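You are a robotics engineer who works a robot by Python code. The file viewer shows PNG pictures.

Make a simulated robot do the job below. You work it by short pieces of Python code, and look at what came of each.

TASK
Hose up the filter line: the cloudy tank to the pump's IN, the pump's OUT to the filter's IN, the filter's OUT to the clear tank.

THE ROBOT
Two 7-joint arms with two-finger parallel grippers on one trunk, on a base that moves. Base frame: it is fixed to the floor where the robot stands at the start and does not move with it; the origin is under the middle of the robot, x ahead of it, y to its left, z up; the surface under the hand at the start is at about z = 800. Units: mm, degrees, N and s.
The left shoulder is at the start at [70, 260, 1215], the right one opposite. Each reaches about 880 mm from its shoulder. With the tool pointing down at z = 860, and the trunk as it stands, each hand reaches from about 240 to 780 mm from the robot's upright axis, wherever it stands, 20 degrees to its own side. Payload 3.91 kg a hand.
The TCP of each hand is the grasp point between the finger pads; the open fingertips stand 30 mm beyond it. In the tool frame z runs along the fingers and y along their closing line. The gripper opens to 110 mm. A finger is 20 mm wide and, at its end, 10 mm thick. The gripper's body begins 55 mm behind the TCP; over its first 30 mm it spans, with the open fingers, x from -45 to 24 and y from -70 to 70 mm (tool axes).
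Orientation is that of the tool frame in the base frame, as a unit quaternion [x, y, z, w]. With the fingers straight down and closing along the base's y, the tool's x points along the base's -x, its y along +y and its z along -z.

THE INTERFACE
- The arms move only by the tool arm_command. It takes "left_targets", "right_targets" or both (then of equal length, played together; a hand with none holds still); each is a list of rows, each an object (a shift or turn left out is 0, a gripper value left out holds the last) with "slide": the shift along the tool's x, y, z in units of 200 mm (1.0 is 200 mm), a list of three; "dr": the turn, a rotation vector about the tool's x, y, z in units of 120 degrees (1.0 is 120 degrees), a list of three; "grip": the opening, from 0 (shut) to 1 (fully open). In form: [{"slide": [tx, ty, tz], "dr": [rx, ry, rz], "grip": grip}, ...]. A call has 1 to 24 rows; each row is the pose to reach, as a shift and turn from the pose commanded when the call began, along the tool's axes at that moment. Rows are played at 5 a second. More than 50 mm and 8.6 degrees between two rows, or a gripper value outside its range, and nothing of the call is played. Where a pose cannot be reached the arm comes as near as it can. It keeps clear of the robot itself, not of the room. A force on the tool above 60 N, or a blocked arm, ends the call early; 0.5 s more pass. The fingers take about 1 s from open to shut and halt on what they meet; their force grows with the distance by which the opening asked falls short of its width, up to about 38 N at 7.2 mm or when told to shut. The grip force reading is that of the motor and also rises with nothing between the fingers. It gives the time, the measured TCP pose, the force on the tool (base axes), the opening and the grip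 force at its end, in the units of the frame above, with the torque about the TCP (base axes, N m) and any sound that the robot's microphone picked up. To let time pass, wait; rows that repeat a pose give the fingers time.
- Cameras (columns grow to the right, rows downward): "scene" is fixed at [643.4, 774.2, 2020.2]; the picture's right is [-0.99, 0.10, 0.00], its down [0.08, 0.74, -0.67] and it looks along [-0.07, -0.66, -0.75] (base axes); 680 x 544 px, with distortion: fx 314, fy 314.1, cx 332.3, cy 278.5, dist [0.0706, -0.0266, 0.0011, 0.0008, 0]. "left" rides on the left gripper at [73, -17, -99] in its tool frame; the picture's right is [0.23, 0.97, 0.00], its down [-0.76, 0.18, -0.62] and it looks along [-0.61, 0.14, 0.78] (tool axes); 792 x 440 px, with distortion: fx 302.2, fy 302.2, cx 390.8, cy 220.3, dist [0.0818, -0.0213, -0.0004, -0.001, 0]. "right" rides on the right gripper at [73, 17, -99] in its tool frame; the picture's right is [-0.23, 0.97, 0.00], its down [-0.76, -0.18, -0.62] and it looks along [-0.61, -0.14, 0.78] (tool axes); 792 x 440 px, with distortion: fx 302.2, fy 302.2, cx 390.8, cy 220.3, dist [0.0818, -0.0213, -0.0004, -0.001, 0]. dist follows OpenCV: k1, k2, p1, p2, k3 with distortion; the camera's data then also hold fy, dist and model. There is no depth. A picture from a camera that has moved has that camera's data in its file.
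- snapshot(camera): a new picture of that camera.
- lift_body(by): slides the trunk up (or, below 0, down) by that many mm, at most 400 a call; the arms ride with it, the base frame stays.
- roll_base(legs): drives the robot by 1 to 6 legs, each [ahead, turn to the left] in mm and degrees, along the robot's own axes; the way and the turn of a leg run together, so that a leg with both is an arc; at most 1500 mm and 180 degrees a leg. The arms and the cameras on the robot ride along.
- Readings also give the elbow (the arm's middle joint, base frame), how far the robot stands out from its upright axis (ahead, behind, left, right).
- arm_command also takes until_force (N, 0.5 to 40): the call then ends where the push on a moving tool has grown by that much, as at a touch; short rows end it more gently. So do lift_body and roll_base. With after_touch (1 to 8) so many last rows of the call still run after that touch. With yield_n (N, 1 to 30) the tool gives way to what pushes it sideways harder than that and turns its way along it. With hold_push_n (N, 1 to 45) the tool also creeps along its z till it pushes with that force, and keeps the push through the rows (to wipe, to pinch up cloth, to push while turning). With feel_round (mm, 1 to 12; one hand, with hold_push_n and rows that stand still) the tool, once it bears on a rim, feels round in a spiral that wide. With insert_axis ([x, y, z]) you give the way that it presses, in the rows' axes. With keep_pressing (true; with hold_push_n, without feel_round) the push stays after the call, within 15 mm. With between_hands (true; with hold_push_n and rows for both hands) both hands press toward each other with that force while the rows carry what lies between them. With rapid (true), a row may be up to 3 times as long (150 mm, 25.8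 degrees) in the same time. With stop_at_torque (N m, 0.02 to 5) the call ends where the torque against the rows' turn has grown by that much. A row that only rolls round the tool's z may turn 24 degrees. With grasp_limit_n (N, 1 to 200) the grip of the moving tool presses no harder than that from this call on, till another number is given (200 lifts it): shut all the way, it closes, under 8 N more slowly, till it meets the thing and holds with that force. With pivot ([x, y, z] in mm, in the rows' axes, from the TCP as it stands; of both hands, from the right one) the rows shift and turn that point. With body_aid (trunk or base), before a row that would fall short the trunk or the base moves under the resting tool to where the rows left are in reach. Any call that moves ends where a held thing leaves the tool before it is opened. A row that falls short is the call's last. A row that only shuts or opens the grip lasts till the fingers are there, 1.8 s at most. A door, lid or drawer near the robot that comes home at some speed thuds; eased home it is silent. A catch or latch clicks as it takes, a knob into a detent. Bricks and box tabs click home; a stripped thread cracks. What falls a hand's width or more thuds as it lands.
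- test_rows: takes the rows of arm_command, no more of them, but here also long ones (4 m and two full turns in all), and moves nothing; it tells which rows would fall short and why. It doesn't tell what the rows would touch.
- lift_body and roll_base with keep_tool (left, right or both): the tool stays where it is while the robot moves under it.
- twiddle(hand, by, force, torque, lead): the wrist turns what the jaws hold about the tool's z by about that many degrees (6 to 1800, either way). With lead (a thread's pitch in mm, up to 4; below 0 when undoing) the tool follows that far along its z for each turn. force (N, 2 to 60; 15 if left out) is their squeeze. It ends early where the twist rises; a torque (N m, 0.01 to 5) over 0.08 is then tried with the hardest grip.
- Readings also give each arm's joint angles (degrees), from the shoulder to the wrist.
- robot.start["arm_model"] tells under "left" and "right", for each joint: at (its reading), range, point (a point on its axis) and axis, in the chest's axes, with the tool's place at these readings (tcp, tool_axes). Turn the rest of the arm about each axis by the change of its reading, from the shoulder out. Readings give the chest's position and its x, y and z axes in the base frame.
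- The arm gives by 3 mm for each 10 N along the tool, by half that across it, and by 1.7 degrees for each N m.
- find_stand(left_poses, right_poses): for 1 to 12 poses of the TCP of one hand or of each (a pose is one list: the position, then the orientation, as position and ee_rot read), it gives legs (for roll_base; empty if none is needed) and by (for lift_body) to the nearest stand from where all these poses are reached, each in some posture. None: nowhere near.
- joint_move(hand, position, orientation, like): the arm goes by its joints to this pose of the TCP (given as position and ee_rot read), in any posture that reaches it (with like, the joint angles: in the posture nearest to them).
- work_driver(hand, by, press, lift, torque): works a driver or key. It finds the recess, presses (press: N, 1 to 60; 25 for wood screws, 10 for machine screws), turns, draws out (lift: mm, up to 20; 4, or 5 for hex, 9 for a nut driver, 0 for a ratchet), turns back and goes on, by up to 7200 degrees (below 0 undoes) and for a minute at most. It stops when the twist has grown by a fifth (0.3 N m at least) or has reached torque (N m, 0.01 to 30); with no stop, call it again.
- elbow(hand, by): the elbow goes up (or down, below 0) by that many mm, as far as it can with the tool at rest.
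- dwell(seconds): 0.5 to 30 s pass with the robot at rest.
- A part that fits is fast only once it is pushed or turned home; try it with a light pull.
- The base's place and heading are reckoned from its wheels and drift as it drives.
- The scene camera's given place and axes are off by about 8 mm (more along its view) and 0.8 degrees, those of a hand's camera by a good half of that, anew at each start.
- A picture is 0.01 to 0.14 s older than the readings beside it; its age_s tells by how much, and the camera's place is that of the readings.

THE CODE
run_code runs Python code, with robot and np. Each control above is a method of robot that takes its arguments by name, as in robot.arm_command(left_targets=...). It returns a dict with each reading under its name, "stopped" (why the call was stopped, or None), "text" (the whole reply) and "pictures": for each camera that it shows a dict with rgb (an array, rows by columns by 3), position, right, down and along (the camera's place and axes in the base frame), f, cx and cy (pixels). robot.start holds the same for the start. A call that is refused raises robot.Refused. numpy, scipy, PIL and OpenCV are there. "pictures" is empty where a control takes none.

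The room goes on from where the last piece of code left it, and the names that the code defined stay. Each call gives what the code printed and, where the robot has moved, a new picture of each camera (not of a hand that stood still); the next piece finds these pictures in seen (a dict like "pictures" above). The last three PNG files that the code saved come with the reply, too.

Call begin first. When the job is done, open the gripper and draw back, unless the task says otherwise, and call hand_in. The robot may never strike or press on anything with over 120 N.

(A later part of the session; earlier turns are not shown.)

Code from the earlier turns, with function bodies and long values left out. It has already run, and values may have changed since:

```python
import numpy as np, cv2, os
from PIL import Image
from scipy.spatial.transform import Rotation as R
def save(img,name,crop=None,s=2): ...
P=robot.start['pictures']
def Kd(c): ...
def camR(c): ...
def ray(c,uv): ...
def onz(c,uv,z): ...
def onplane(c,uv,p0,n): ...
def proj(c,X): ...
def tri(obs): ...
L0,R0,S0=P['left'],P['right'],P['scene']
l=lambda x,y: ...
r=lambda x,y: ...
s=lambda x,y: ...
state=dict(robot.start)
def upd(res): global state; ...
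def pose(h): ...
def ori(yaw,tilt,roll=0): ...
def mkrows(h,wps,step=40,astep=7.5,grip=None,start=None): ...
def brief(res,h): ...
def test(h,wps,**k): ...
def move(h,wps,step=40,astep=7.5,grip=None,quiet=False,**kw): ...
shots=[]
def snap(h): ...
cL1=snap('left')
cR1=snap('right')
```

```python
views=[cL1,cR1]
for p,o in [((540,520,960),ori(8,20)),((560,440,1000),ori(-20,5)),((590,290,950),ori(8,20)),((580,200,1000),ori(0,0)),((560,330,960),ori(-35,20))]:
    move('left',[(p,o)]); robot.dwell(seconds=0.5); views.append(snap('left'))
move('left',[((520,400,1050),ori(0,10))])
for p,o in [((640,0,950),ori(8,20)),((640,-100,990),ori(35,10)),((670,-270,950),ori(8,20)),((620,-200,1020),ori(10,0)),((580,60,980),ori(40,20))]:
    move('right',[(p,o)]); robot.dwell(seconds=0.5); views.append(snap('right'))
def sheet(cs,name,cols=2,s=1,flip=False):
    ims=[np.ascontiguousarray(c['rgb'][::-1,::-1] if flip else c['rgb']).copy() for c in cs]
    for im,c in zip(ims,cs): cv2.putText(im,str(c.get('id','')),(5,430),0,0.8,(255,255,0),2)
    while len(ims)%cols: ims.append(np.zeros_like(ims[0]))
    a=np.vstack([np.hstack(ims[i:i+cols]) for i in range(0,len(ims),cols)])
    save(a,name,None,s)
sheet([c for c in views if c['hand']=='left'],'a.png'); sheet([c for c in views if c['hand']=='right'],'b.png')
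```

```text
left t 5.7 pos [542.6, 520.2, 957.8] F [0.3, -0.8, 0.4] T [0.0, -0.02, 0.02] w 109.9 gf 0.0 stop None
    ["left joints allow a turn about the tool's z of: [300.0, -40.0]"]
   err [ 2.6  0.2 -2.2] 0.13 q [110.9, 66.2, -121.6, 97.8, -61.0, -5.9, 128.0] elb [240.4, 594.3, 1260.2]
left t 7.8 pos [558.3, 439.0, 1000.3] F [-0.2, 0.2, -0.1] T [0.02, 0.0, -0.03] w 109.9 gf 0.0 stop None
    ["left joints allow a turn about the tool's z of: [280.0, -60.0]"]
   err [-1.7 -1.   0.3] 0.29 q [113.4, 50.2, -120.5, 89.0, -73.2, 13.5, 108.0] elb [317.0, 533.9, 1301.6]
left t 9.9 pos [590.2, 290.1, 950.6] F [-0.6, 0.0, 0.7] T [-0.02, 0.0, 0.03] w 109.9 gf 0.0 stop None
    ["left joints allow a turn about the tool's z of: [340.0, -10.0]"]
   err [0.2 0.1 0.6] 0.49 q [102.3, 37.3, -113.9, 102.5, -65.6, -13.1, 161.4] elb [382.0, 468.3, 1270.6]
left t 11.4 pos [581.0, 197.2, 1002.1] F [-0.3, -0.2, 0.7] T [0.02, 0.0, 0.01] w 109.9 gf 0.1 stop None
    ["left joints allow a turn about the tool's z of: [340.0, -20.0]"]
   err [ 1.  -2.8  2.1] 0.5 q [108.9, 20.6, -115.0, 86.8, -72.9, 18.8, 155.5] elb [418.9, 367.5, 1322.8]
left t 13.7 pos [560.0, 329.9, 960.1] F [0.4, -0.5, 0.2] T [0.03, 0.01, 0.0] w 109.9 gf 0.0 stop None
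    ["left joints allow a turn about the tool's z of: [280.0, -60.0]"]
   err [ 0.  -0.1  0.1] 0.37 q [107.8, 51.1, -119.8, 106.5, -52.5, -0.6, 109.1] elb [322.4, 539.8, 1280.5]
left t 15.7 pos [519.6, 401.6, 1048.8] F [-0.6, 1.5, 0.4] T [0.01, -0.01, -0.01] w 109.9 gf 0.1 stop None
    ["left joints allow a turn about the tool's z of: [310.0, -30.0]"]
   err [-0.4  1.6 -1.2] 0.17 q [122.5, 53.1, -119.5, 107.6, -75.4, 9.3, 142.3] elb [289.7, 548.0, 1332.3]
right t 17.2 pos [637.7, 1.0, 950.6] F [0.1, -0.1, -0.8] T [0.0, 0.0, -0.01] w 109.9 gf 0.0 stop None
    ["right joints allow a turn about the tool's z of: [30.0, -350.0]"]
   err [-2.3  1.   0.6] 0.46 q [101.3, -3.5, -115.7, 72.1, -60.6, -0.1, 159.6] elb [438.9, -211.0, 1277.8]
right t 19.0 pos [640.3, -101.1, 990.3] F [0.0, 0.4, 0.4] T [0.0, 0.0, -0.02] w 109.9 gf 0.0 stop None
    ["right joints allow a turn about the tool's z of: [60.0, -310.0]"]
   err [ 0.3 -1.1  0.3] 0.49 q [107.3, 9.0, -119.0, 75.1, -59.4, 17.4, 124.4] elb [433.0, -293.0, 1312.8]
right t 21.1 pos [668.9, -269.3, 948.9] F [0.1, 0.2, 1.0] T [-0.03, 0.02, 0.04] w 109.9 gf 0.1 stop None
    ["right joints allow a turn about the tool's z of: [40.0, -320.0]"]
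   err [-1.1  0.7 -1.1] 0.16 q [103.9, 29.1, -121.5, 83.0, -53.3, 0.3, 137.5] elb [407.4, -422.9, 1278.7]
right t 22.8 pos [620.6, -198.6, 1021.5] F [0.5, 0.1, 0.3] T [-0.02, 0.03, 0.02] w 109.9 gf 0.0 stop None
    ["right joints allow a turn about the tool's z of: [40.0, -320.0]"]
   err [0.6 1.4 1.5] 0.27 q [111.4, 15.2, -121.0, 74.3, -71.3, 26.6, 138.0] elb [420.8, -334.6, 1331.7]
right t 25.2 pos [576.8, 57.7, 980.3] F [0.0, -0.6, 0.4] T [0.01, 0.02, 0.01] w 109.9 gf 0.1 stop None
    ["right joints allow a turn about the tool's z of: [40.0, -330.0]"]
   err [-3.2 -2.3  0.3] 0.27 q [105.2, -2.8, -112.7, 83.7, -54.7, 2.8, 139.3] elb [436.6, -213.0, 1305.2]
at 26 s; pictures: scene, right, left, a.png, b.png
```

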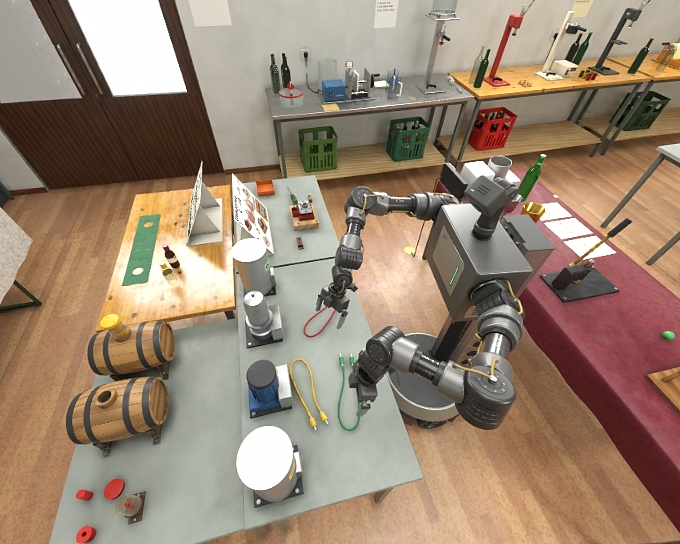

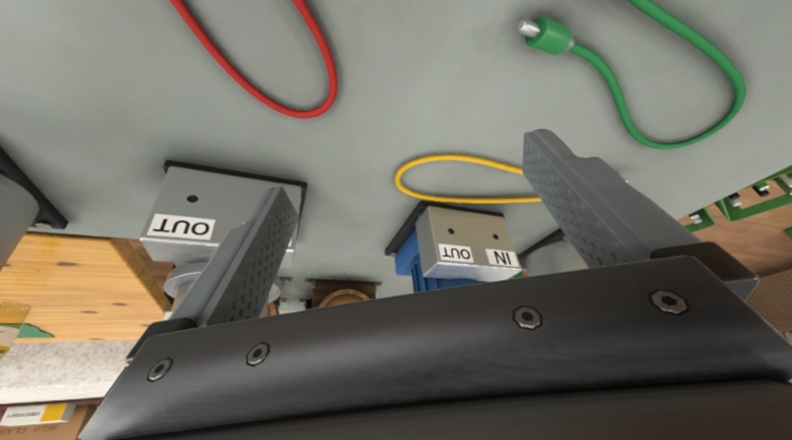

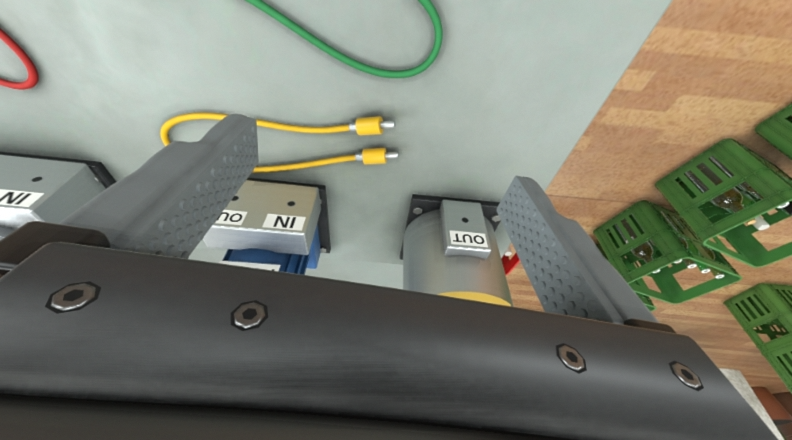

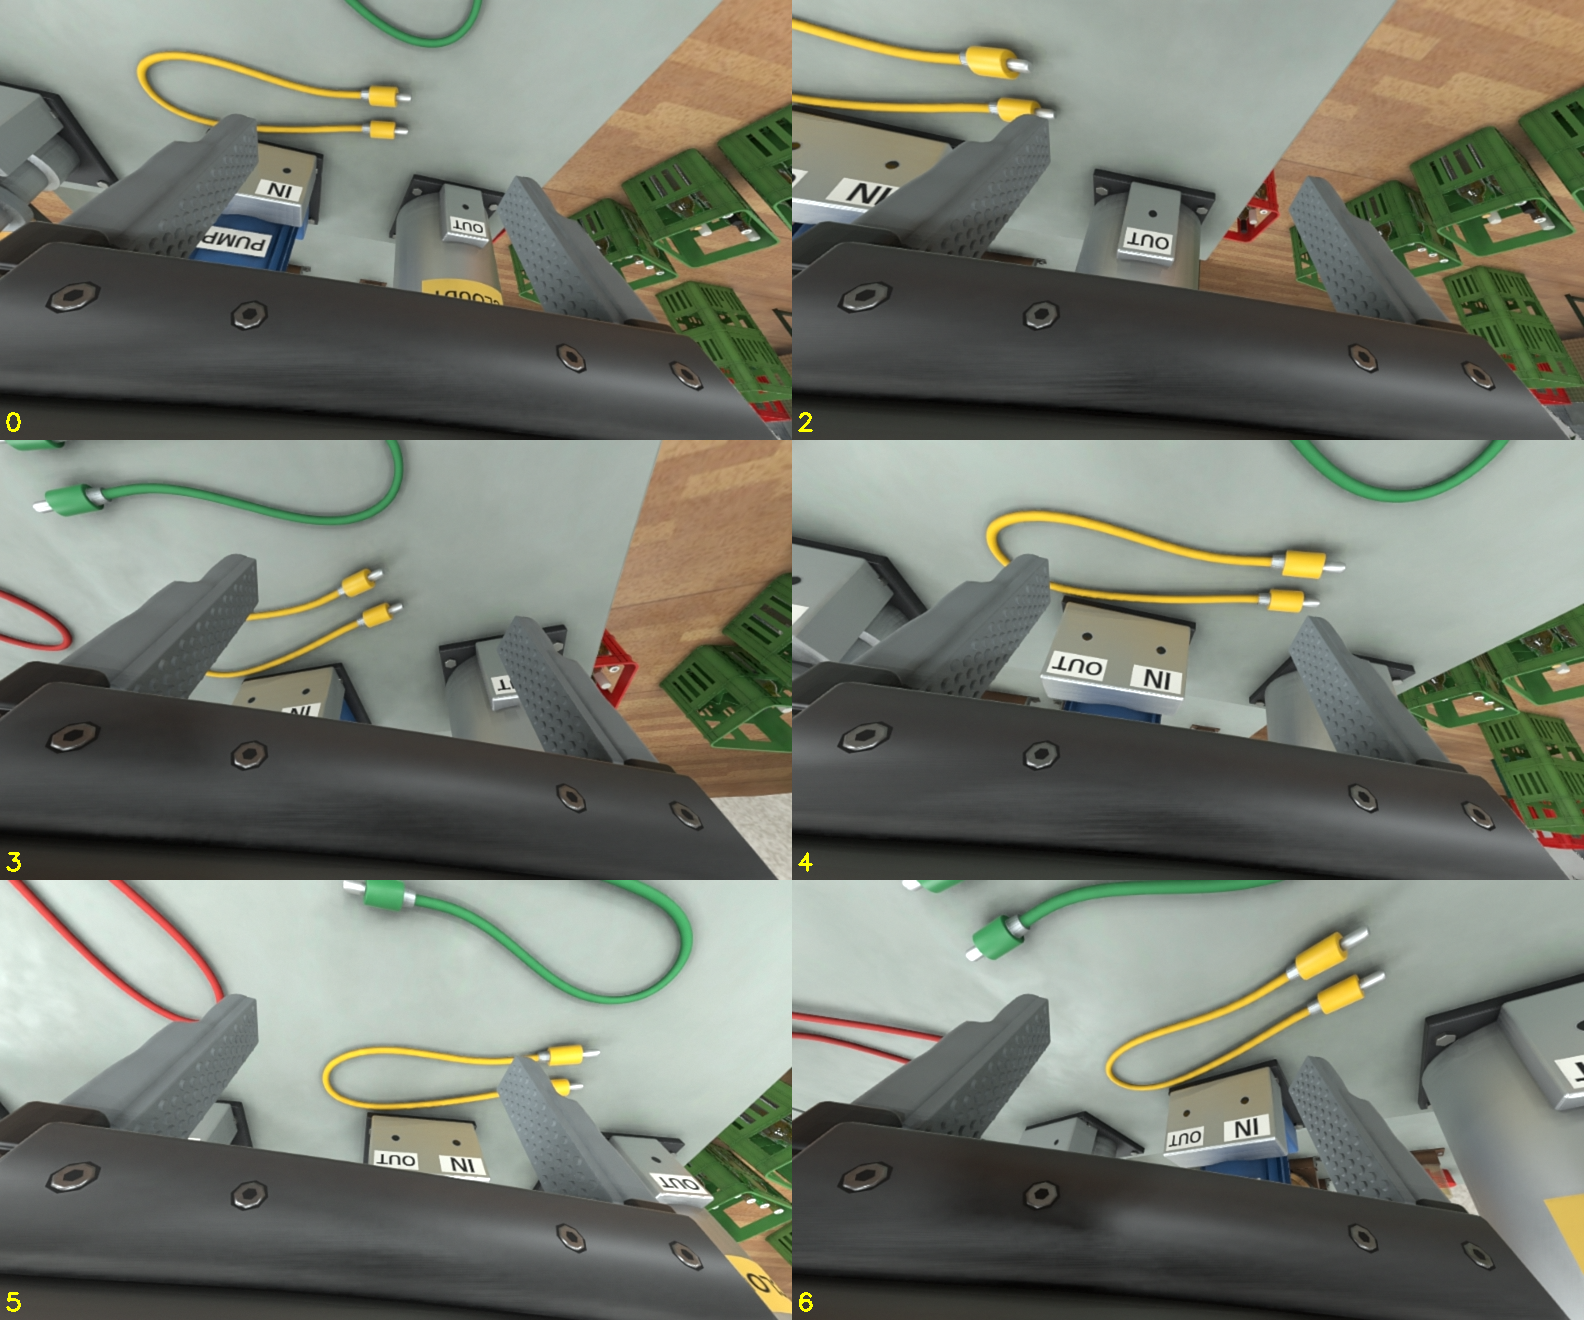

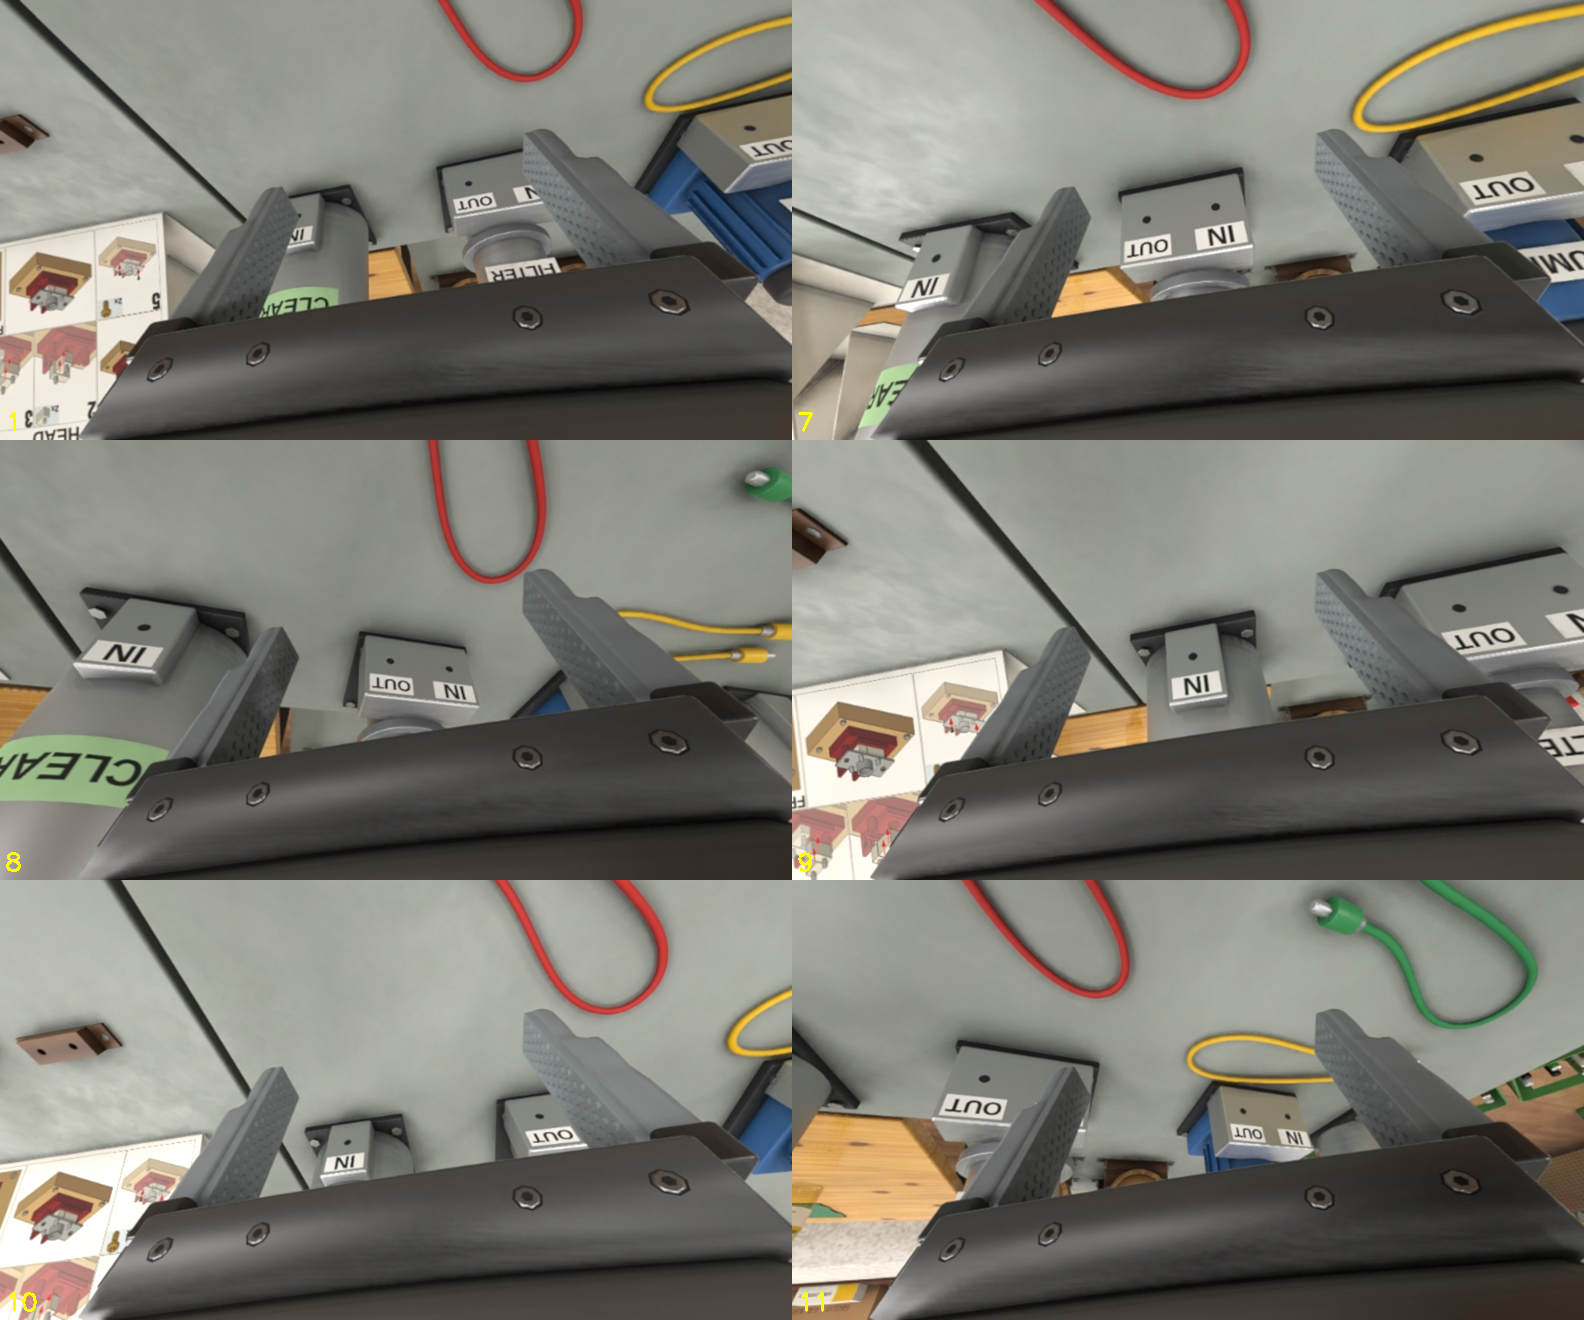

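```python
from scipy.optimize import least_squares
from scipy import ndimage as ndi
def blob(c,uv,w=10):
    g=c['rgb'].astype(float).mean(2); x,y=int(round(uv[0])),int(round(uv[1]))
    x0,y0=max(0,x-w),max(0,y-w)
    a=g[y0:y+w+1,x0:x+w+1]; bg=np.median(a)
    sub=ndi.gaussian_filter(a,0.8); yy,xx=np.mgrid[:a.shape[0],:a.shape[1]]
    sub2=sub+1000*(np.hypot(xx+x0-x,yy+y0-y)>4.5)
    j,i=np.unravel_index(sub2.argmin(),a.shape); mn=sub[j,i]
    lab,_=ndi.label(a<(bg+mn)/2); m=ndi.binary_dilation(lab==lab[j,i],iterations=1)
    wgt=np.clip((bg-a)/(bg-mn),0,1)*m
    return np.array([(wgt*xx).sum()/wgt.sum()+x0,(wgt*yy).sum()/wgt.sum()+y0]),wgt.sum()
for k,c,h in (('L0',L0,'left'),('R0',R0,'right')):
    c['tp']=np.array(robot.start[h+'_position']); c['tr']=R.from_quat(robot.start[h+'_ee_rot']); c['hand']=h; shots.append(c); c['id']=len(shots)-1
raw={0:dict(pin=(287,170),cl=(465,206)),
2:dict(pin=(100,165),cl=(360,213)),
3:dict(pin=(306,252),pout=(251,260)),
4:dict(pin=(369,210),pout=(295,196)),
5:dict(pin=(456,262),pout=(395,258),cl=(656,280)),
6:dict(pin=(452,220),pout=(394,233)),
1:dict(fout=(468,183),pout=(749,128)),
7:dict(fout=(354,219),fin=(423,207),clr=(144,258),pout=(684,158)),
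8:dict(fout=(390,221),fin=(449,229),clr=(143,187)),
9:dict(fout=(667,168),fin=(768,149),clr=(400,216)),
10:dict(fout=(539,236),clr=(348,262)),
11:dict(fout=(192,198),pout=(451,231),pin=(495,237)),
L0['id']:dict(pout=l(329,479),pin=l(444,490),cl=l(807,522)),
R0['id']:dict(fin=r(577,607),fout=r(482,636),clr=r(197,719),pin=r(1051,468))}
obs=[]
for i,d in raw.items():
    for k,uv in d.items():
        q,ar=blob(shots[i],uv); obs.append((i,k,q)); 
names=['cl','pin','pout','fin','fout','clr']
H={}
for n in names:
    H[n],e=tri([(shots[i],q) for i,k,q in obs if k==n]); print(n,H[n],e)
for c in shots:
    print(c['id'],c['hand'],c['tr'].inv().apply(c['position']-c['tp']),np.round((c['tr'].inv()*R.from_matrix(camR(c))).as_rotvec(degrees=True),2).tolist())
```

```text
cl [707.5 541.3 856.5] [0.79, 3.71, 2.11, 2.62]
pin [737.2 313.9 856.3] [2.91, 4.98, 0.32, 3.32, 1.48, 5.59, 1.51, 1.51, 6.96]
pout [746.4 244.8 856. ] [0.97, 4.06, 2.12, 4.52, 1.14, 1.27, 1.77, 1.35]
fin [781.9  33.  852.5] [1.09, 1.73, 1.77, 2.89]
fout [789.8 -37.3 853.6] [0.76, 0.86, 1.52, 1.25, 0.92, 1.99, 3.55]
clr [ 821.1 -265.8  853.7] [1.2, 1.91, 0.84, 0.59, 2.95]
0 left [ 73.3 -17.3 -97.9] [-32.62, -25.81, 73.79]
1 right [ 72.9  19.4 -99.2] [-27.32, -34.73, 98.79]
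2 left [ 75.  -16.2 -98.4] [-32.46, -25.91, 73.79]
3 left [ 74.2 -16.9 -98.5] [-32.67, -25.75, 73.68]
4 left [ 73.2 -17.  -98.4] [-32.53, -25.8, 73.84]
5 left [ 74.1 -16.6 -99.6] [-32.61, -25.86, 73.64]
6 left [ 74.7 -16.3 -97.2] [-32.65, -25.75, 73.85]
7 right [ 73.8  17.9 -99.1] [-27.71, -34.69, 98.84]
8 right [ 72.8  16.3 -97.7] [-27.29, -34.61, 98.82]
9 right [ 73.6  16.7 -98.8] [-27.04, -34.71, 98.69]
10 right [ 73.9  17.9 -99.2] [-27.37, -34.55, 98.75]
11 right [ 73.3  17.9 -98.1] [-27.16, -34.54, 98.7]
12 left [ 74.  -15.1 -98.6] [-32.59, -25.7, 73.87]
13 right [ 72.5  17.1 -99.1] [-27.46, -34.49, 98.97]
at 26 s; pictures: none, as the robot has not moved
```

```python
nomT={'left':np.array([73,-17,-99.]),'right':np.array([73,17,-99.])}
nomR={h:R.from_matrix([(c['tr'].inv()*R.from_matrix(camR(c))).as_matrix() for c in shots if c['hand']==h]).mean() for h in nomT}
def corr(c,x,mode='cam'):
    d=dict(c)
    if mode=='cam': Rm=camR(c); p=np.array(c['position'])
    elif mode=='tcp': Rm=(c['tr']*nomR[c['hand']]).as_matrix(); p=c['tp']+c['tr'].apply(nomT[c['hand']])
    else:
        Rm=R.from_matrix([camR(c),(c['tr']*nomR[c['hand']]).as_matrix()]).mean().as_matrix(); p=(c['position']+c['tp']+c['tr'].apply(nomT[c['hand']]))/2
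    d['position']=p+Rm@x[:3]; M=Rm@R.from_rotvec(np.radians(x[3:6])).as_matrix()
    d['right'],d['down'],d['along']=M.T; return d
def ba(obs,names,X0,mode):
    def f(x):
        res=[]; cc={}
        for i,k,q in obs:
            if i not in cc: cc[i]=corr(shots[i],x[:6] if shots[i]['hand']=='left' else x[6:12],mode)
            j=names.index(k); res+=list((proj(cc[i],x[12+3*j:15+3*j])-q)/0.7)
        res+=list(x[:12]/np.array([4,4,4,.5,.5,.5]*2))
        return np.array(res)
    s=least_squares(f,np.r_[np.zeros(12),np.concatenate([X0[n] for n in names])],loss='soft_l1')
    cov=np.linalg.inv(s.jac.T@s.jac)
    print(mode,'rms px',0.7*np.sqrt(np.mean(s.fun[:-12]**2)),'L',s.x[:6].round(2).tolist(),'R',s.x[6:12].round(2).tolist())
    print(' sd',np.sqrt(np.diag(cov))[:12])
    out={n:s.x[12+3*j:15+3*j] for j,n in enumerate(names)}
    for j,n in enumerate(names): print('  ',n,out[n],np.sqrt(np.diag(cov))[12+3*j:15+3*j])
    return s,out
for m in ('cam','tcp','avg'): sol,HH=ba(obs,names,H,m)
```

```text
cam rms px 0.3167740536191854 L [1.74, 2.96, 13.3, 0.31, -0.15, -0.04] R [-3.51, -0.04, 2.34, 0.28, -0.34, 0.2]
 sd [1.6 2.1 1.3 0.2 0.2 0.1 1.2 2.1 1.2 0.1 0.1 0.1]
   cl [715.7 543.4 849.2] [1.7 1.5 2. ]
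   pin [744.4 315.1 850.1] [0.9 1.3 1.8]
   pout [753.3 245.9 850.2] [0.9 1.3 1.8]
   fin [781.9  26.7 850.4] [0.9 1.2 2.1]
   fout [790.2 -43.  850.9] [1.  1.1 2.1]
   clr [ 819.1 -271.   851.7] [1.3 1.2 2.2]
tcp rms px 0.46540371236638645 L [0.32, 1.56, 9.01, 0.45, 0.2, -0.02] R [-1.43, -0.29, 1.11, 0.32, -0.32, 0.0]
 sd [1.5 2.1 1.5 0.2 0.2 0.1 1.3 2.1 1.2 0.1 0.1 0.1]
   cl [711.4 542.5 851.5] [1.8 1.6 1.9]
   pin [741.7 314.9 851. ] [1.1 1.4 1.9]
   pout [750.8 245.1 850.4] [1.  1.4 1.9]
   fin [777.9  27.2 853.2] [1.  1.3 2.1]
   fout [786.8 -42.  853.7] [1.1 1.1 2.1]
   clr [ 816.5 -268.2  854.5] [1.3 1.3 2.2]
avg rms px 0.24396748068113294 L [1.07, 2.48, 11.19, 0.38, 0.02, -0.03] R [-2.36, -0.1, 1.67, 0.3, -0.33, 0.1]
 sd [1.4 2.  1.3 0.2 0.2 0.1 1.2 2.  1.2 0.1 0.1 0.1]
   cl [713.7 543.1 850.4] [1.7 1.5 1.9]
   pin [743.1 315.1 850.7] [1.  1.2 1.7]
   pout [752.1 245.6 850.5] [0.9 1.3 1.8]
   fin [779.9  27.1 851.8] [0.9 1.2 2. ]
   fout [788.4 -42.4 852.3] [1. 1. 2.]
   clr [ 817.8 -269.5  853.1] [1.2 1.1 2.1]
at 26 s; pictures: none, as the robot has not moved
```

```python
CAL={'left':sol.x[:6].copy(),'right':sol.x[6:12].copy()}
def cc(c): return corr(c,CAL[c['hand']],'avg')
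def zoom(c,uv,w=40,h=30,s=8,grid=True):
    x0=int(np.clip(round(uv[0])-w,0,c['rgb'].shape[1]-2*w)); y0=int(np.clip(round(uv[1])-h,0,c['rgb'].shape[0]-2*h))
    a=cv2.resize(np.ascontiguousarray(c['rgb'][y0:y0+2*h,x0:x0+2*w]),None,fx=s,fy=s,interpolation=cv2.INTER_CUBIC)
    if grid:
        for x in range(x0,x0+2*w):
            if x%10==0:
                X=int((x-x0+.5)*s); cv2.line(a,(X,0),(X,8),(255,0,255),1); cv2.putText(a,str(x),(X-12,20),0,0.4,(255,0,255),1)
        for y in range(y0,y0+2*h):
            if y%10==0:
                Y=int((y-y0+.5)*s); cv2.line(a,(0,Y),(8,Y),(255,0,255),1); cv2.putText(a,str(y),(10,Y+4),0,0.4,(255,0,255),1)
    return a,(x0,y0,s)
def tile(ims,name,cols=2):
    ims=list(ims)
    while len(ims)%cols: ims.append(np.zeros_like(ims[0]))
    Image.fromarray(np.vstack([np.hstack(ims[i:i+cols]) for i in range(0,len(ims),cols)])).save(name)
tile([zoom(shots[i],uv,50,38,7)[0] for i,uv in [(0,(385,113)),(4,(510,143)),(6,(540,95)),(2,(215,85)),(5,(380,30)),(11,(545,38))]],'a.png')
```

```text
at 26 s; pictures: a.png
```

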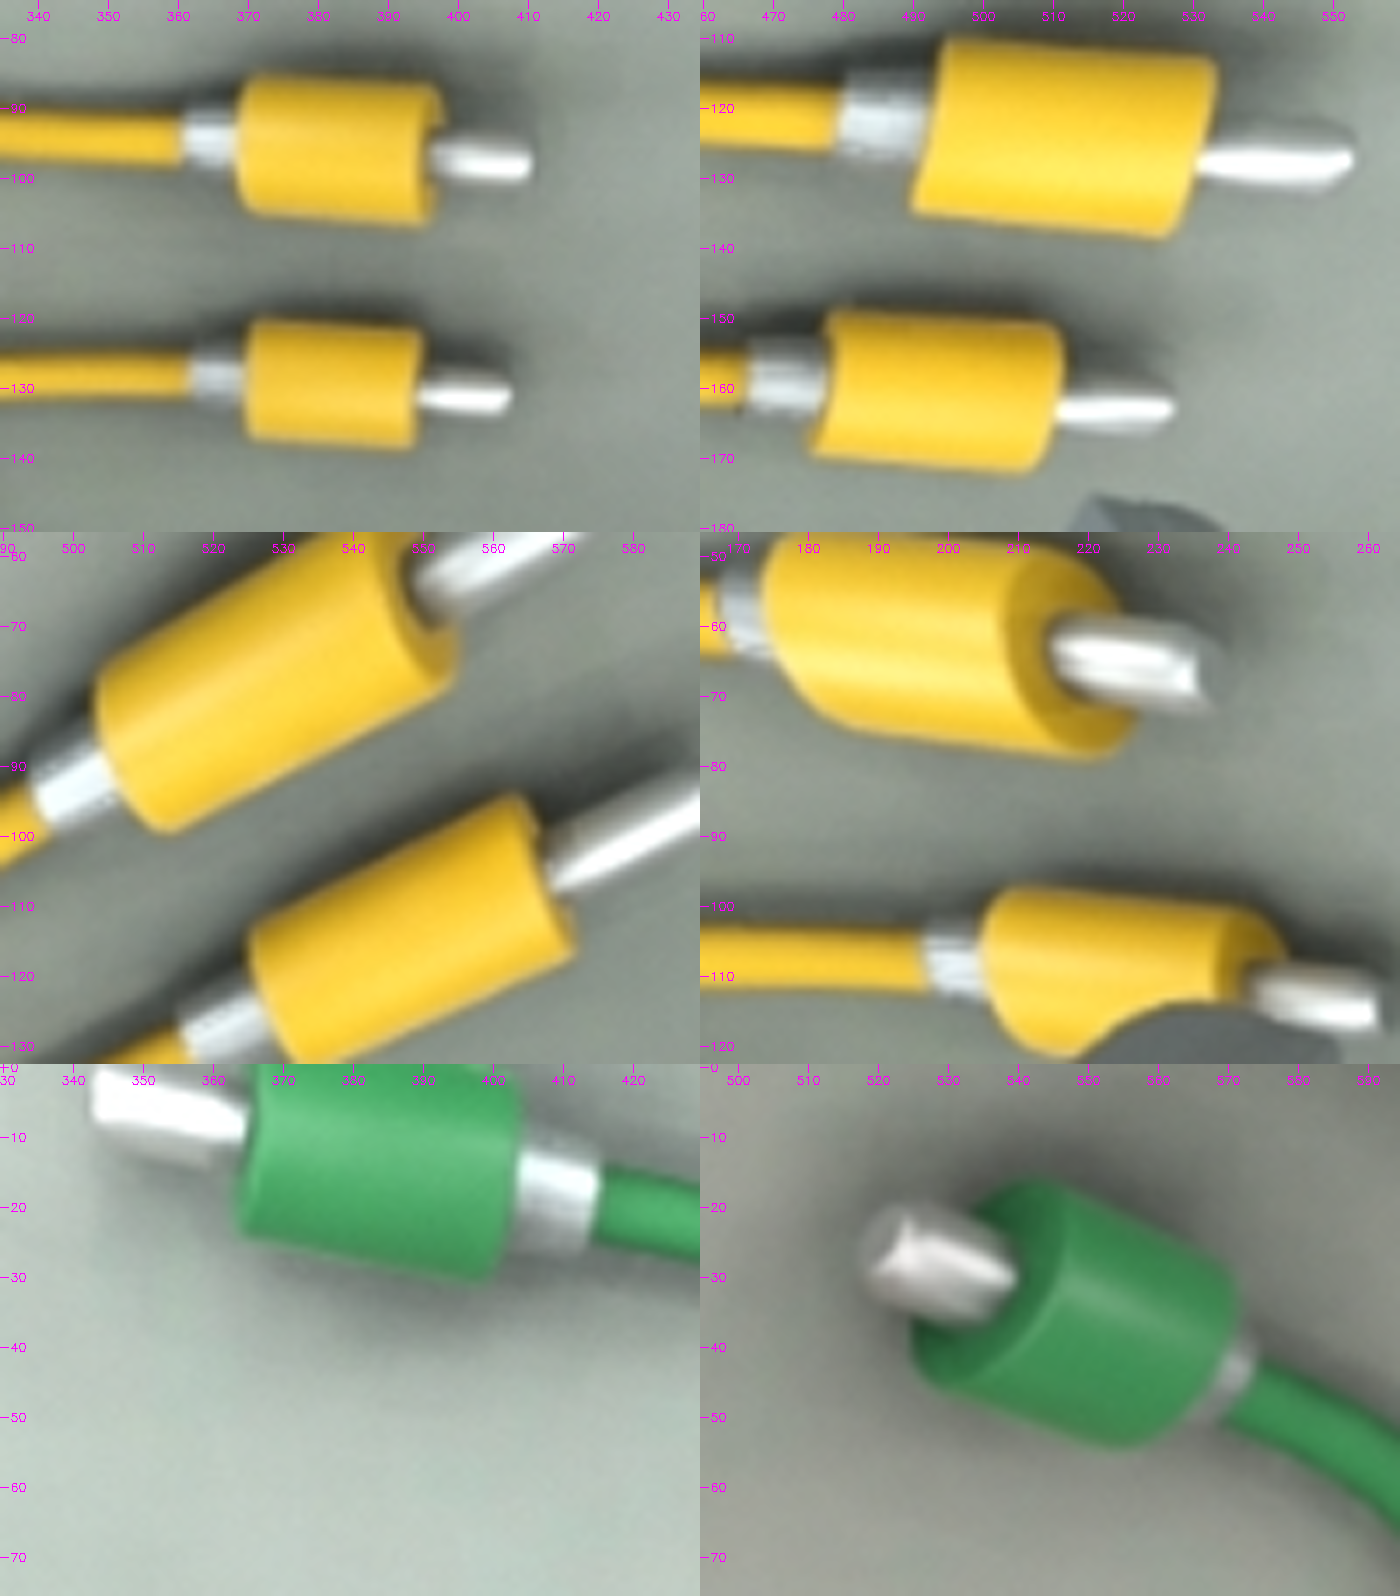

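```python
def chroma(c,col):
    a=c['rgb'].astype(float); r_,g_,b_=a[...,0],a[...,1],a[...,2]
    if col=='y': return np.minimum(r_,g_*1.25)-b_
    if col=='g': return g_-(r_+b_)/2
    if col=='r': return r_-(g_+b_)/2
def axis(yaw,pitch):
    y,p=np.radians([yaw,pitch]); return np.array([np.cos(y)*np.cos(p),np.sin(y)*np.cos(p),np.sin(p)])
def circ(cen,ax,rad,n=48):
    u=np.cross(ax,[0,0,1.]); u/=np.linalg.norm(u); v=np.cross(ax,u); t=np.linspace(0,2*np.pi,n,endpoint=False)
    return cen+rad*(np.outer(np.cos(t),u)+np.outer(np.sin(t),v))
def hull(c,cen,ax,rad,Ln):
    pts=proj(c,np.vstack([circ(cen-ax*Ln/2,ax,rad),circ(cen+ax*Ln/2,ax,rad)]))
    return cv2.convexHull(pts.astype(np.float32)).reshape(-1,2).astype(float),pts
def sdist(poly,Q):
    a=poly; b=np.roll(poly,-1,0); e=b-a; ln=np.linalg.norm(e,axis=1); k=ln>1e-3; a,e,ln=a[k],e[k],ln[k]
    n=np.c_[e[:,1],-e[:,0]]/ln[:,None]
    n*=np.sign(((a-poly.mean(0))*n).sum(1))[:,None]
    return ((Q[:,None,:]-a[None])*n[None]).sum(2).max(1)
def hullp(c,cen,ax,rad,Ln):
    pts=proj(c,np.vstack([circ(cen-ax*Ln/2,ax,rad),circ(cen+ax*Ln/2,ax,rad)]))
    from scipy.spatial import ConvexHull
    return pts[ConvexHull(pts).vertices]
def edges(c,col,poly,rng):
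    ch=chroma(c,col); a=poly; b=np.roll(poly,-1,0); ln=np.linalg.norm(b-a,axis=1); cum=np.r_[0,np.cumsum(ln)]
    out=[]
    for s_ in np.arange(0,cum[-1],1.5):
        i=min(np.searchsorted(cum,s_,side='right')-1,len(a)-1); e=(b[i]-a[i])/ln[i]; p=a[i]+e*(s_-cum[i]); n=np.array([e[1],-e[0]])
        if np.dot(p-poly.mean(0),n)<0: n=-n
        t=np.arange(-rng-3,rng+3.01,0.25); q=p+np.outer(t,n)
        if q.min()<1 or q[:,0].max()>ch.shape[1]-2 or q[:,1].max()>ch.shape[0]-2: continue
        v=ndi.map_coordinates(ch,[q[:,1],q[:,0]],order=1); g=-ndi.gaussian_filter1d(v,2.5,order=1)
        g[np.abs(t)>rng]=0; j=g.argmax()
        if v[max(0,j-10)]-v[min(len(v)-1,j+10)]<25 or abs(t[j])>=rng-0.2: continue
        out.append(q[j])
    return np.array(out).reshape(-1,2)
RAD,LEN=9.,28.
def fitplug(cs,col,cen,yaw,pitch=0,free=(0,1,2,3,4),rngs=(8,5,3,2),show=None,verbose=True):
    x=np.r_[cen,yaw,pitch,RAD,LEN].astype(float); free=list(free)
    for rng in rngs:
        E=[edges(c,col,hullp(c,x[:3],axis(x[3],x[4]),x[5],x[6]),rng) for c in cs]
        def f(z):
            y=x.copy(); y[free]=z
            return np.concatenate([sdist(hullp(c,y[:3],axis(y[3],y[4]),y[5],y[6]),e) for c,e in zip(cs,E) if len(e)])
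        s_=least_squares(f,x[free],loss='cauchy',f_scale=max(0.5,rng/4),diff_step=None); x[free]=s_.x
    if verbose: print('plug',x.round(1).tolist(),'med',round(float(np.median(np.abs(s_.fun))),2),'n',[len(e) for e in E])
    if show: tile([drawplug(c,x) for c in cs],show,cols=min(3,len(cs)) if len(cs)!=4 else 2)
    return x
PIN,PR=16.,4.
def drawplug(c,x,w=50,h=40,s=5,extra=()):
    ax=axis(x[3],x[4]); a,(x0,y0,s)=zoom(c,proj(c,x[:3]+ax*8),w,h,s)
    T=lambda p:((np.atleast_2d(p)-[x0,y0]+.5)*s*16).round().astype(np.int32)
    cv2.polylines(a,[T(hullp(c,x[:3],ax,x[5],x[6]))],True,(0,0,255),1,cv2.LINE_AA,4)
    cv2.polylines(a,[T(hullp(c,x[:3]+ax*(x[6]/2+PIN/2),ax,PR,PIN))],True,(255,0,0),1,cv2.LINE_AA,4)
    for e in extra: cv2.polylines(a,[T(proj(c,e))],True,(0,255,255),1,cv2.LINE_AA,4)
    return a
C=[cc(c) for c in shots]
y1,e=tri([(C[0],(382.5,96)),(C[4],(511,124)),(C[6],(528,75))]); print(y1,e)
y2,e=tri([(C[0],(382,129.5)),(C[4],(494,160)),(C[6],(548,114))]); print(y2,e)
Y1=fitplug([C[i] for i in (0,2,3,4,5,6)],'y',y1,105,free=range(7),show='a.png')
Y2=fitplug([C[i] for i in (0,2,3,4,6)],'y',y2,105,free=range(7))
```

```text
[629.9 395.6 813.1] [1.02, 0.38, 0.66]
[669.6 408.9 812.5] [1.05, 0.92, 0.36]
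plug [630.1, 395.8, 813.3, 115.0, 10.4, 9.2, 27.0] med 0.3 n [55, 88, 59, 83, 65, 93]
plug [671.0, 408.9, 811.5, 109.8, 2.5, 9.2, 26.9] med 0.26 n [53, 53, 51, 66, 87]
at 26 s; pictures: a.png
```

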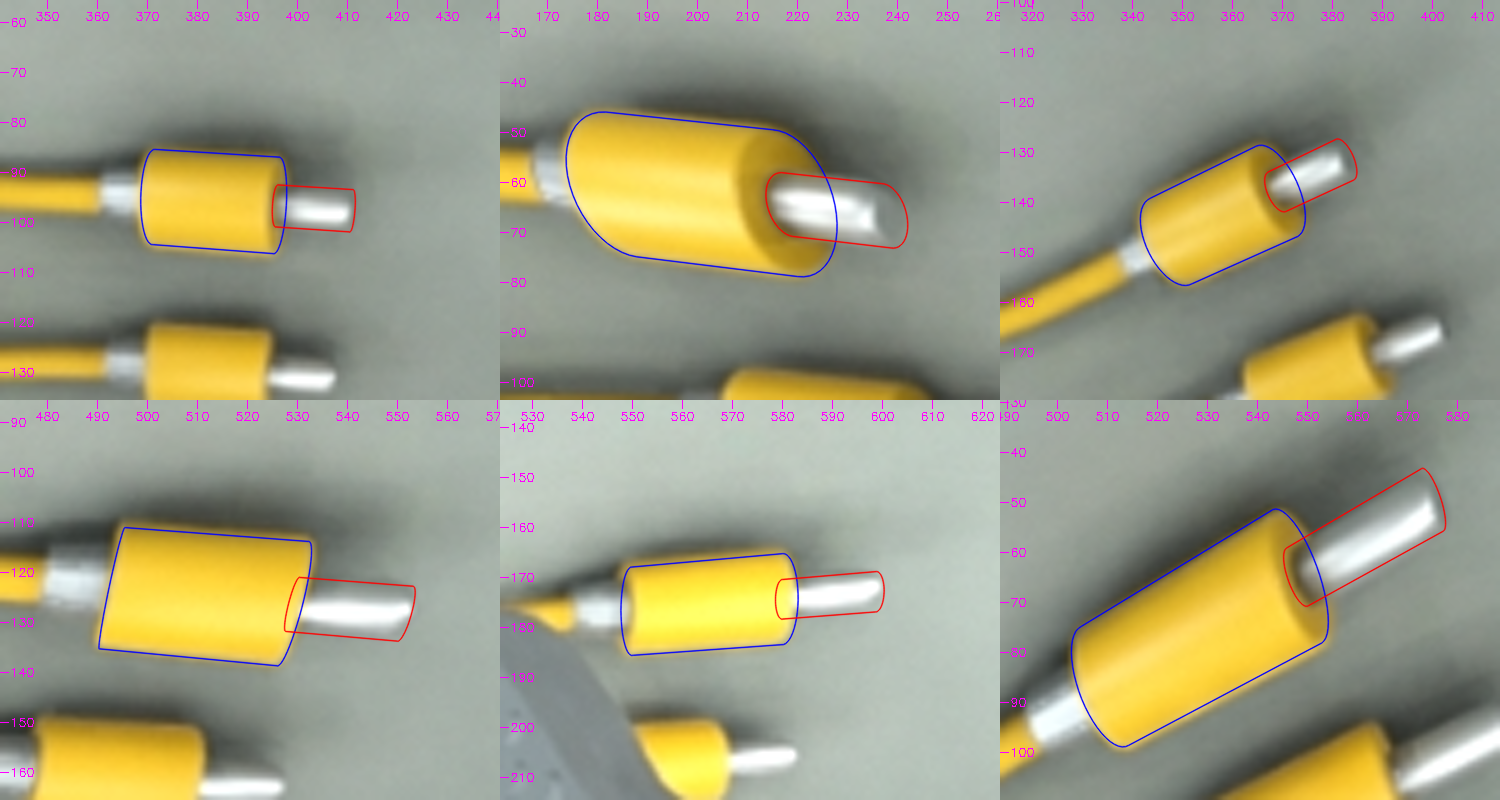

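```python
RAD,LEN=9.2,27.
new=[]
for p,o in [((480,-100,990),ori(30,0)),((470,-190,950),ori(10,0))]:
    move('right',[(p,o)]); robot.dwell(seconds=0.5); new.append(snap('right'))
move('right',[((480,-260,1000),ori(70,10))]); robot.dwell(seconds=0.5); new.append(snap('right'))
for p,o in [((470,200,960),ori(-5,0)),((500,260,960),ori(-70,10))]:
    move('left',[(p,o)]); robot.dwell(seconds=0.5); new.append(snap('left'))
new.append(snap('right'))
sheet(new,'a.png')
```

```text
right t 27.2 pos [483.6, -97.3, 991.7] F [0.9, -1.0, -0.2] T [0.03, 0.04, -0.02] w 109.9 gf 0.0 stop None
    ["right joints allow a turn about the tool's z of: [20.0, -330.0]"]
   err [3.6 2.7 1.7] 0.23 q [110.3, 12.9, -112.0, 107.6, -67.6, 13.6, 153.4] elb [427.4, -317.3, 1335.9]
right t 28.8 pos [468.2, -189.7, 950.1] F [-0.6, -0.4, 0.6] T [-0.02, -0.03, 0.02] w 109.9 gf 0.0 stop None
    ["right joints allow a turn about the tool's z of: [0.0, -340.0]"]
   err [-1.8  0.3  0.1] 0.26 q [106.6, 26.1, -115.6, 116.0, -67.5, 5.6, 167.7] elb [410.3, -401.2, 1300.4]
right t 31.5 pos [481.6, -263.1, 998.3] F [-0.4, -0.7, -0.1] T [0.03, -0.01, -0.01] w 109.9 gf 0.0 stop None
    ["right joints allow a turn about the tool's z of: [80.0, -270.0]"]
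   err [ 1.6 -3.1 -1.7] 0.37 q [115.1, 43.0, -118.6, 118.0, -62.0, 10.6, 93.8] elb [342.2, -497.1, 1325.0]
left t 33.9 pos [468.6, 203.5, 960.2] F [-0.3, -0.8, -0.4] T [-0.01, 0.03, 0.0] w 109.9 gf 0.0 stop None
    ["left joints allow a turn about the tool's z of: [340.0, 0.0]"]
   err [-1.4  3.5  0.2] 0.22 q [107.8, 28.3, -115.1, 116.5, -68.4, 6.8, 171.3] elb [405.7, 414.7, 1307.3]
left t 36.7 pos [504.1, 257.8, 959.7] F [-0.7, -0.4, -0.2] T [0.0, 0.0, 0.01] w 109.9 gf 0.1 stop None
    ["left joints allow a turn about the tool's z of: [260.0, -80.0]"]
   err [ 4.1 -2.2 -0.3] 0.35 q [109.6, 40.3, -120.2, 112.1, -58.7, 7.6, 90.4] elb [361.5, 485.2, 1300.8]
at 37 s; pictures: scene, right, left, a.png
```

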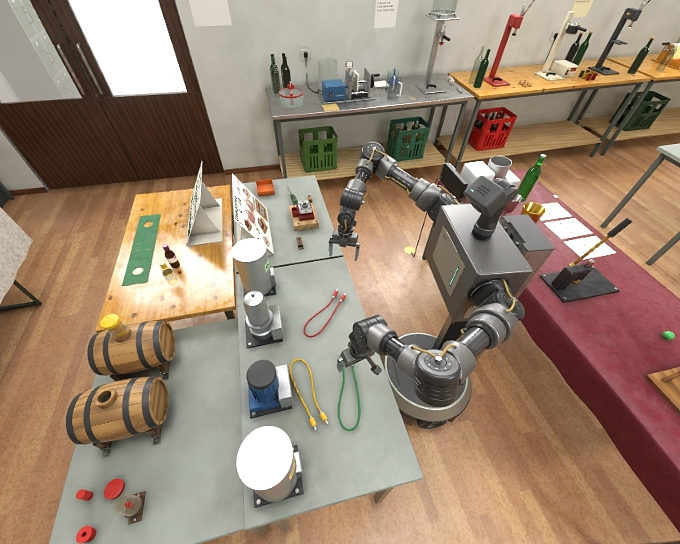

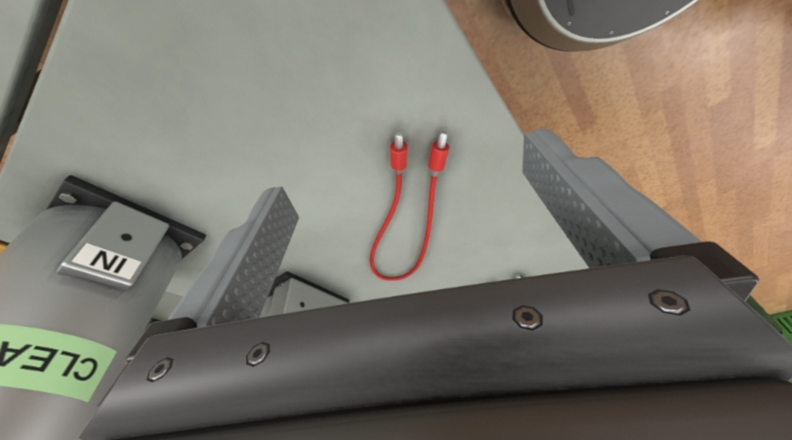

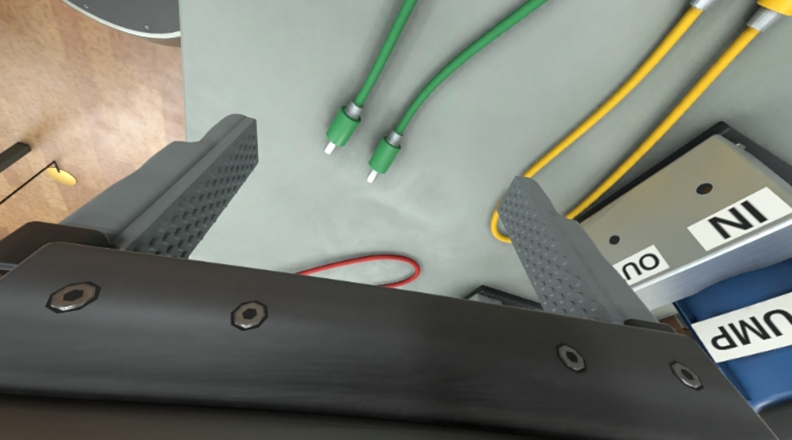

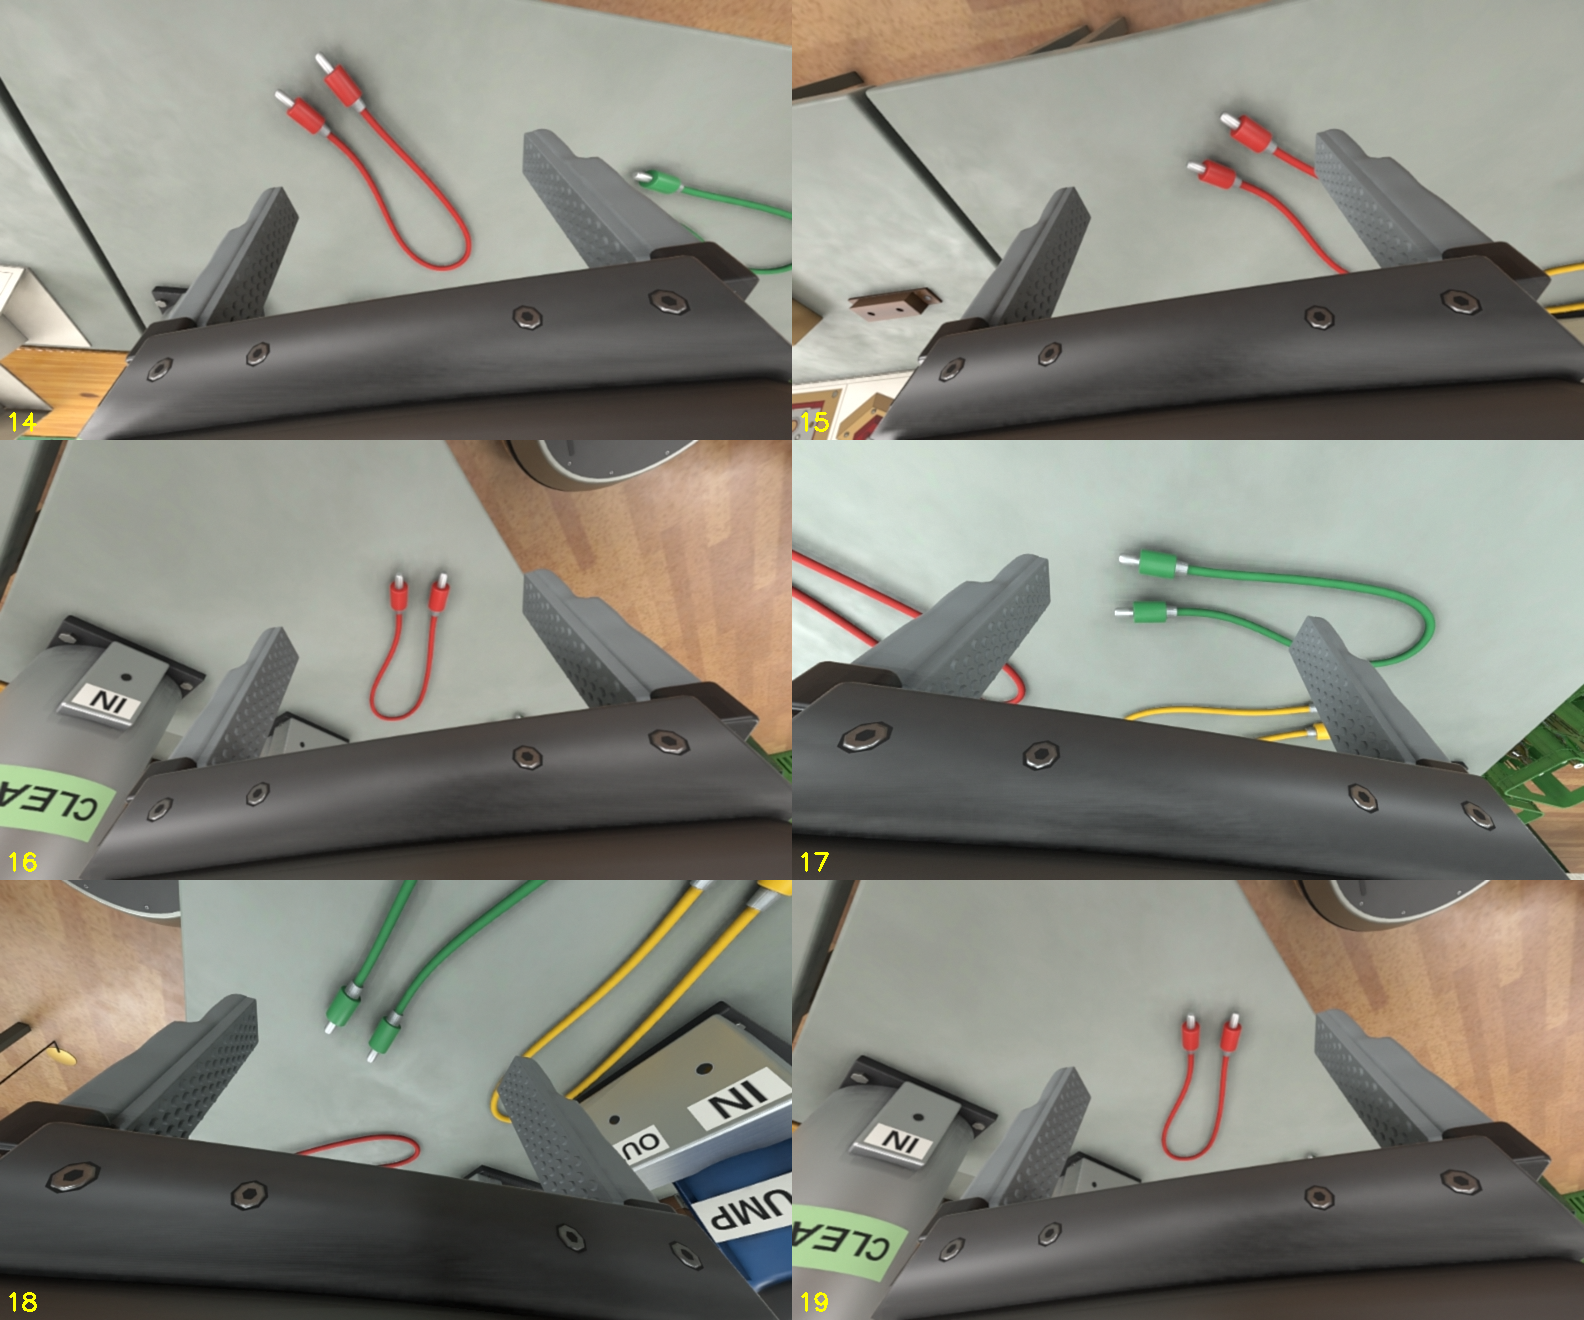

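```python
for i,d in {16:dict(clr=(125,237),fout=(302,304)),19:dict(clr=(125,237),fout=(302,304)),18:dict(pin=(704,188),pout=(614,240))}.items():
    for k,uv in d.items(): obs.append((i,k,blob(shots[i],uv,12 if i==18 else 8)[0]))
sol,H=ba(obs,names,HH,'avg'); CAL={'left':sol.x[:6].copy(),'right':sol.x[6:12].copy()}
C=[cc(c) for c in shots]
a,e=tri([(C[14],(341,85)),(C[15],(460,134)),(C[16],(439,157))]); print(a,e)
R2=fitplug([C[i] for i in (14,15,16)],'r',a,-120)
a,e=tri([(C[14],(306,115)),(C[15],(425,174)),(C[16],(399,157))]); print(a,e)
R1=fitplug([C[i] for i in (14,15,16)],'r',a,-120)
a,e=tri([(C[17],(366,123)),(C[18],(343,125))]); print(a,e)
G2=fitplug([C[i] for i in (17,18,14)],'g',a,-90)
a,e=tri([(C[17],(358,171)),(C[18],(385,155))]); print(a,e)
G1=fitplug([C[i] for i in (17,18,3,6,11)],'g',a,-90,show='a.png')
YAW=7.3; nrm=axis(YAW,0); lat=axis(YAW+90,0)
def loc(X,h): d=np.array(X)-H[h]; return np.array([d@nrm,d@lat,d[2]])
ims=[zoom(C[i],uv,80,60,4)[0] for i,uv in [(0,(455,215)),(2,(360,220)),(L0['id'],(465,200)),(8,(140,200)),(L0['id'],(325,195)),(R0['id'],(462,230))]]
tile(ims,'b.png')
```

```text
avg rms px 0.270137300543411 L [1.21, 2.92, 11.0, 0.41, 0.04, -0.01] R [-2.47, 0.27, 1.67, 0.32, -0.29, 0.09]
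 sd [1.2 1.8 1.  0.2 0.2 0.1 1.  1.8 1.1 0.1 0.1 0.1]
   cl [713.7 543.4 850.7] [1.3 1.1 1.8]
   pin [743.1 315.4 850.9] [0.8 0.8 1.6]
   pout [752.3 245.9 850.7] [0.8 0.9 1.6]
   fin [779.9  27.1 852.1] [0.8 1.  1.8]
   fout [788.5 -42.3 852.6] [0.8 0.8 1.8]
   clr [ 818.4 -269.6  853. ] [0.8 0.8 2. ]
[ 493.6 -141.3  813.9] [0.89, 1.29, 0.85]
plug [495.0, -140.7, 811.7, -126.8, 3.3, 9.2, 27.0] med 0.23 n [78, 72, 52]
[ 528.1 -167.3  814.5] [0.11, 0.1, 0.18]
plug [529.0, -167.9, 813.7, -123.0, 14.0, 9.2, 27.0] med 0.2 n [67, 65, 50]
[495.6 187.9 811.2] [0.02, 0.02]
plug [496.4, 187.0, 811.6, -92.4, 4.0, 9.2, 27.0] med 0.26 n [79, 56, 59]
[538.7 184.7 814. ] [0.56, 0.56]
plug [538.9, 183.8, 813.2, -87.5, 11.6, 9.2, 27.0] med 0.46 n [70, 56, 75, 74, 74]
at 37 s; pictures: a.png, b.png
```

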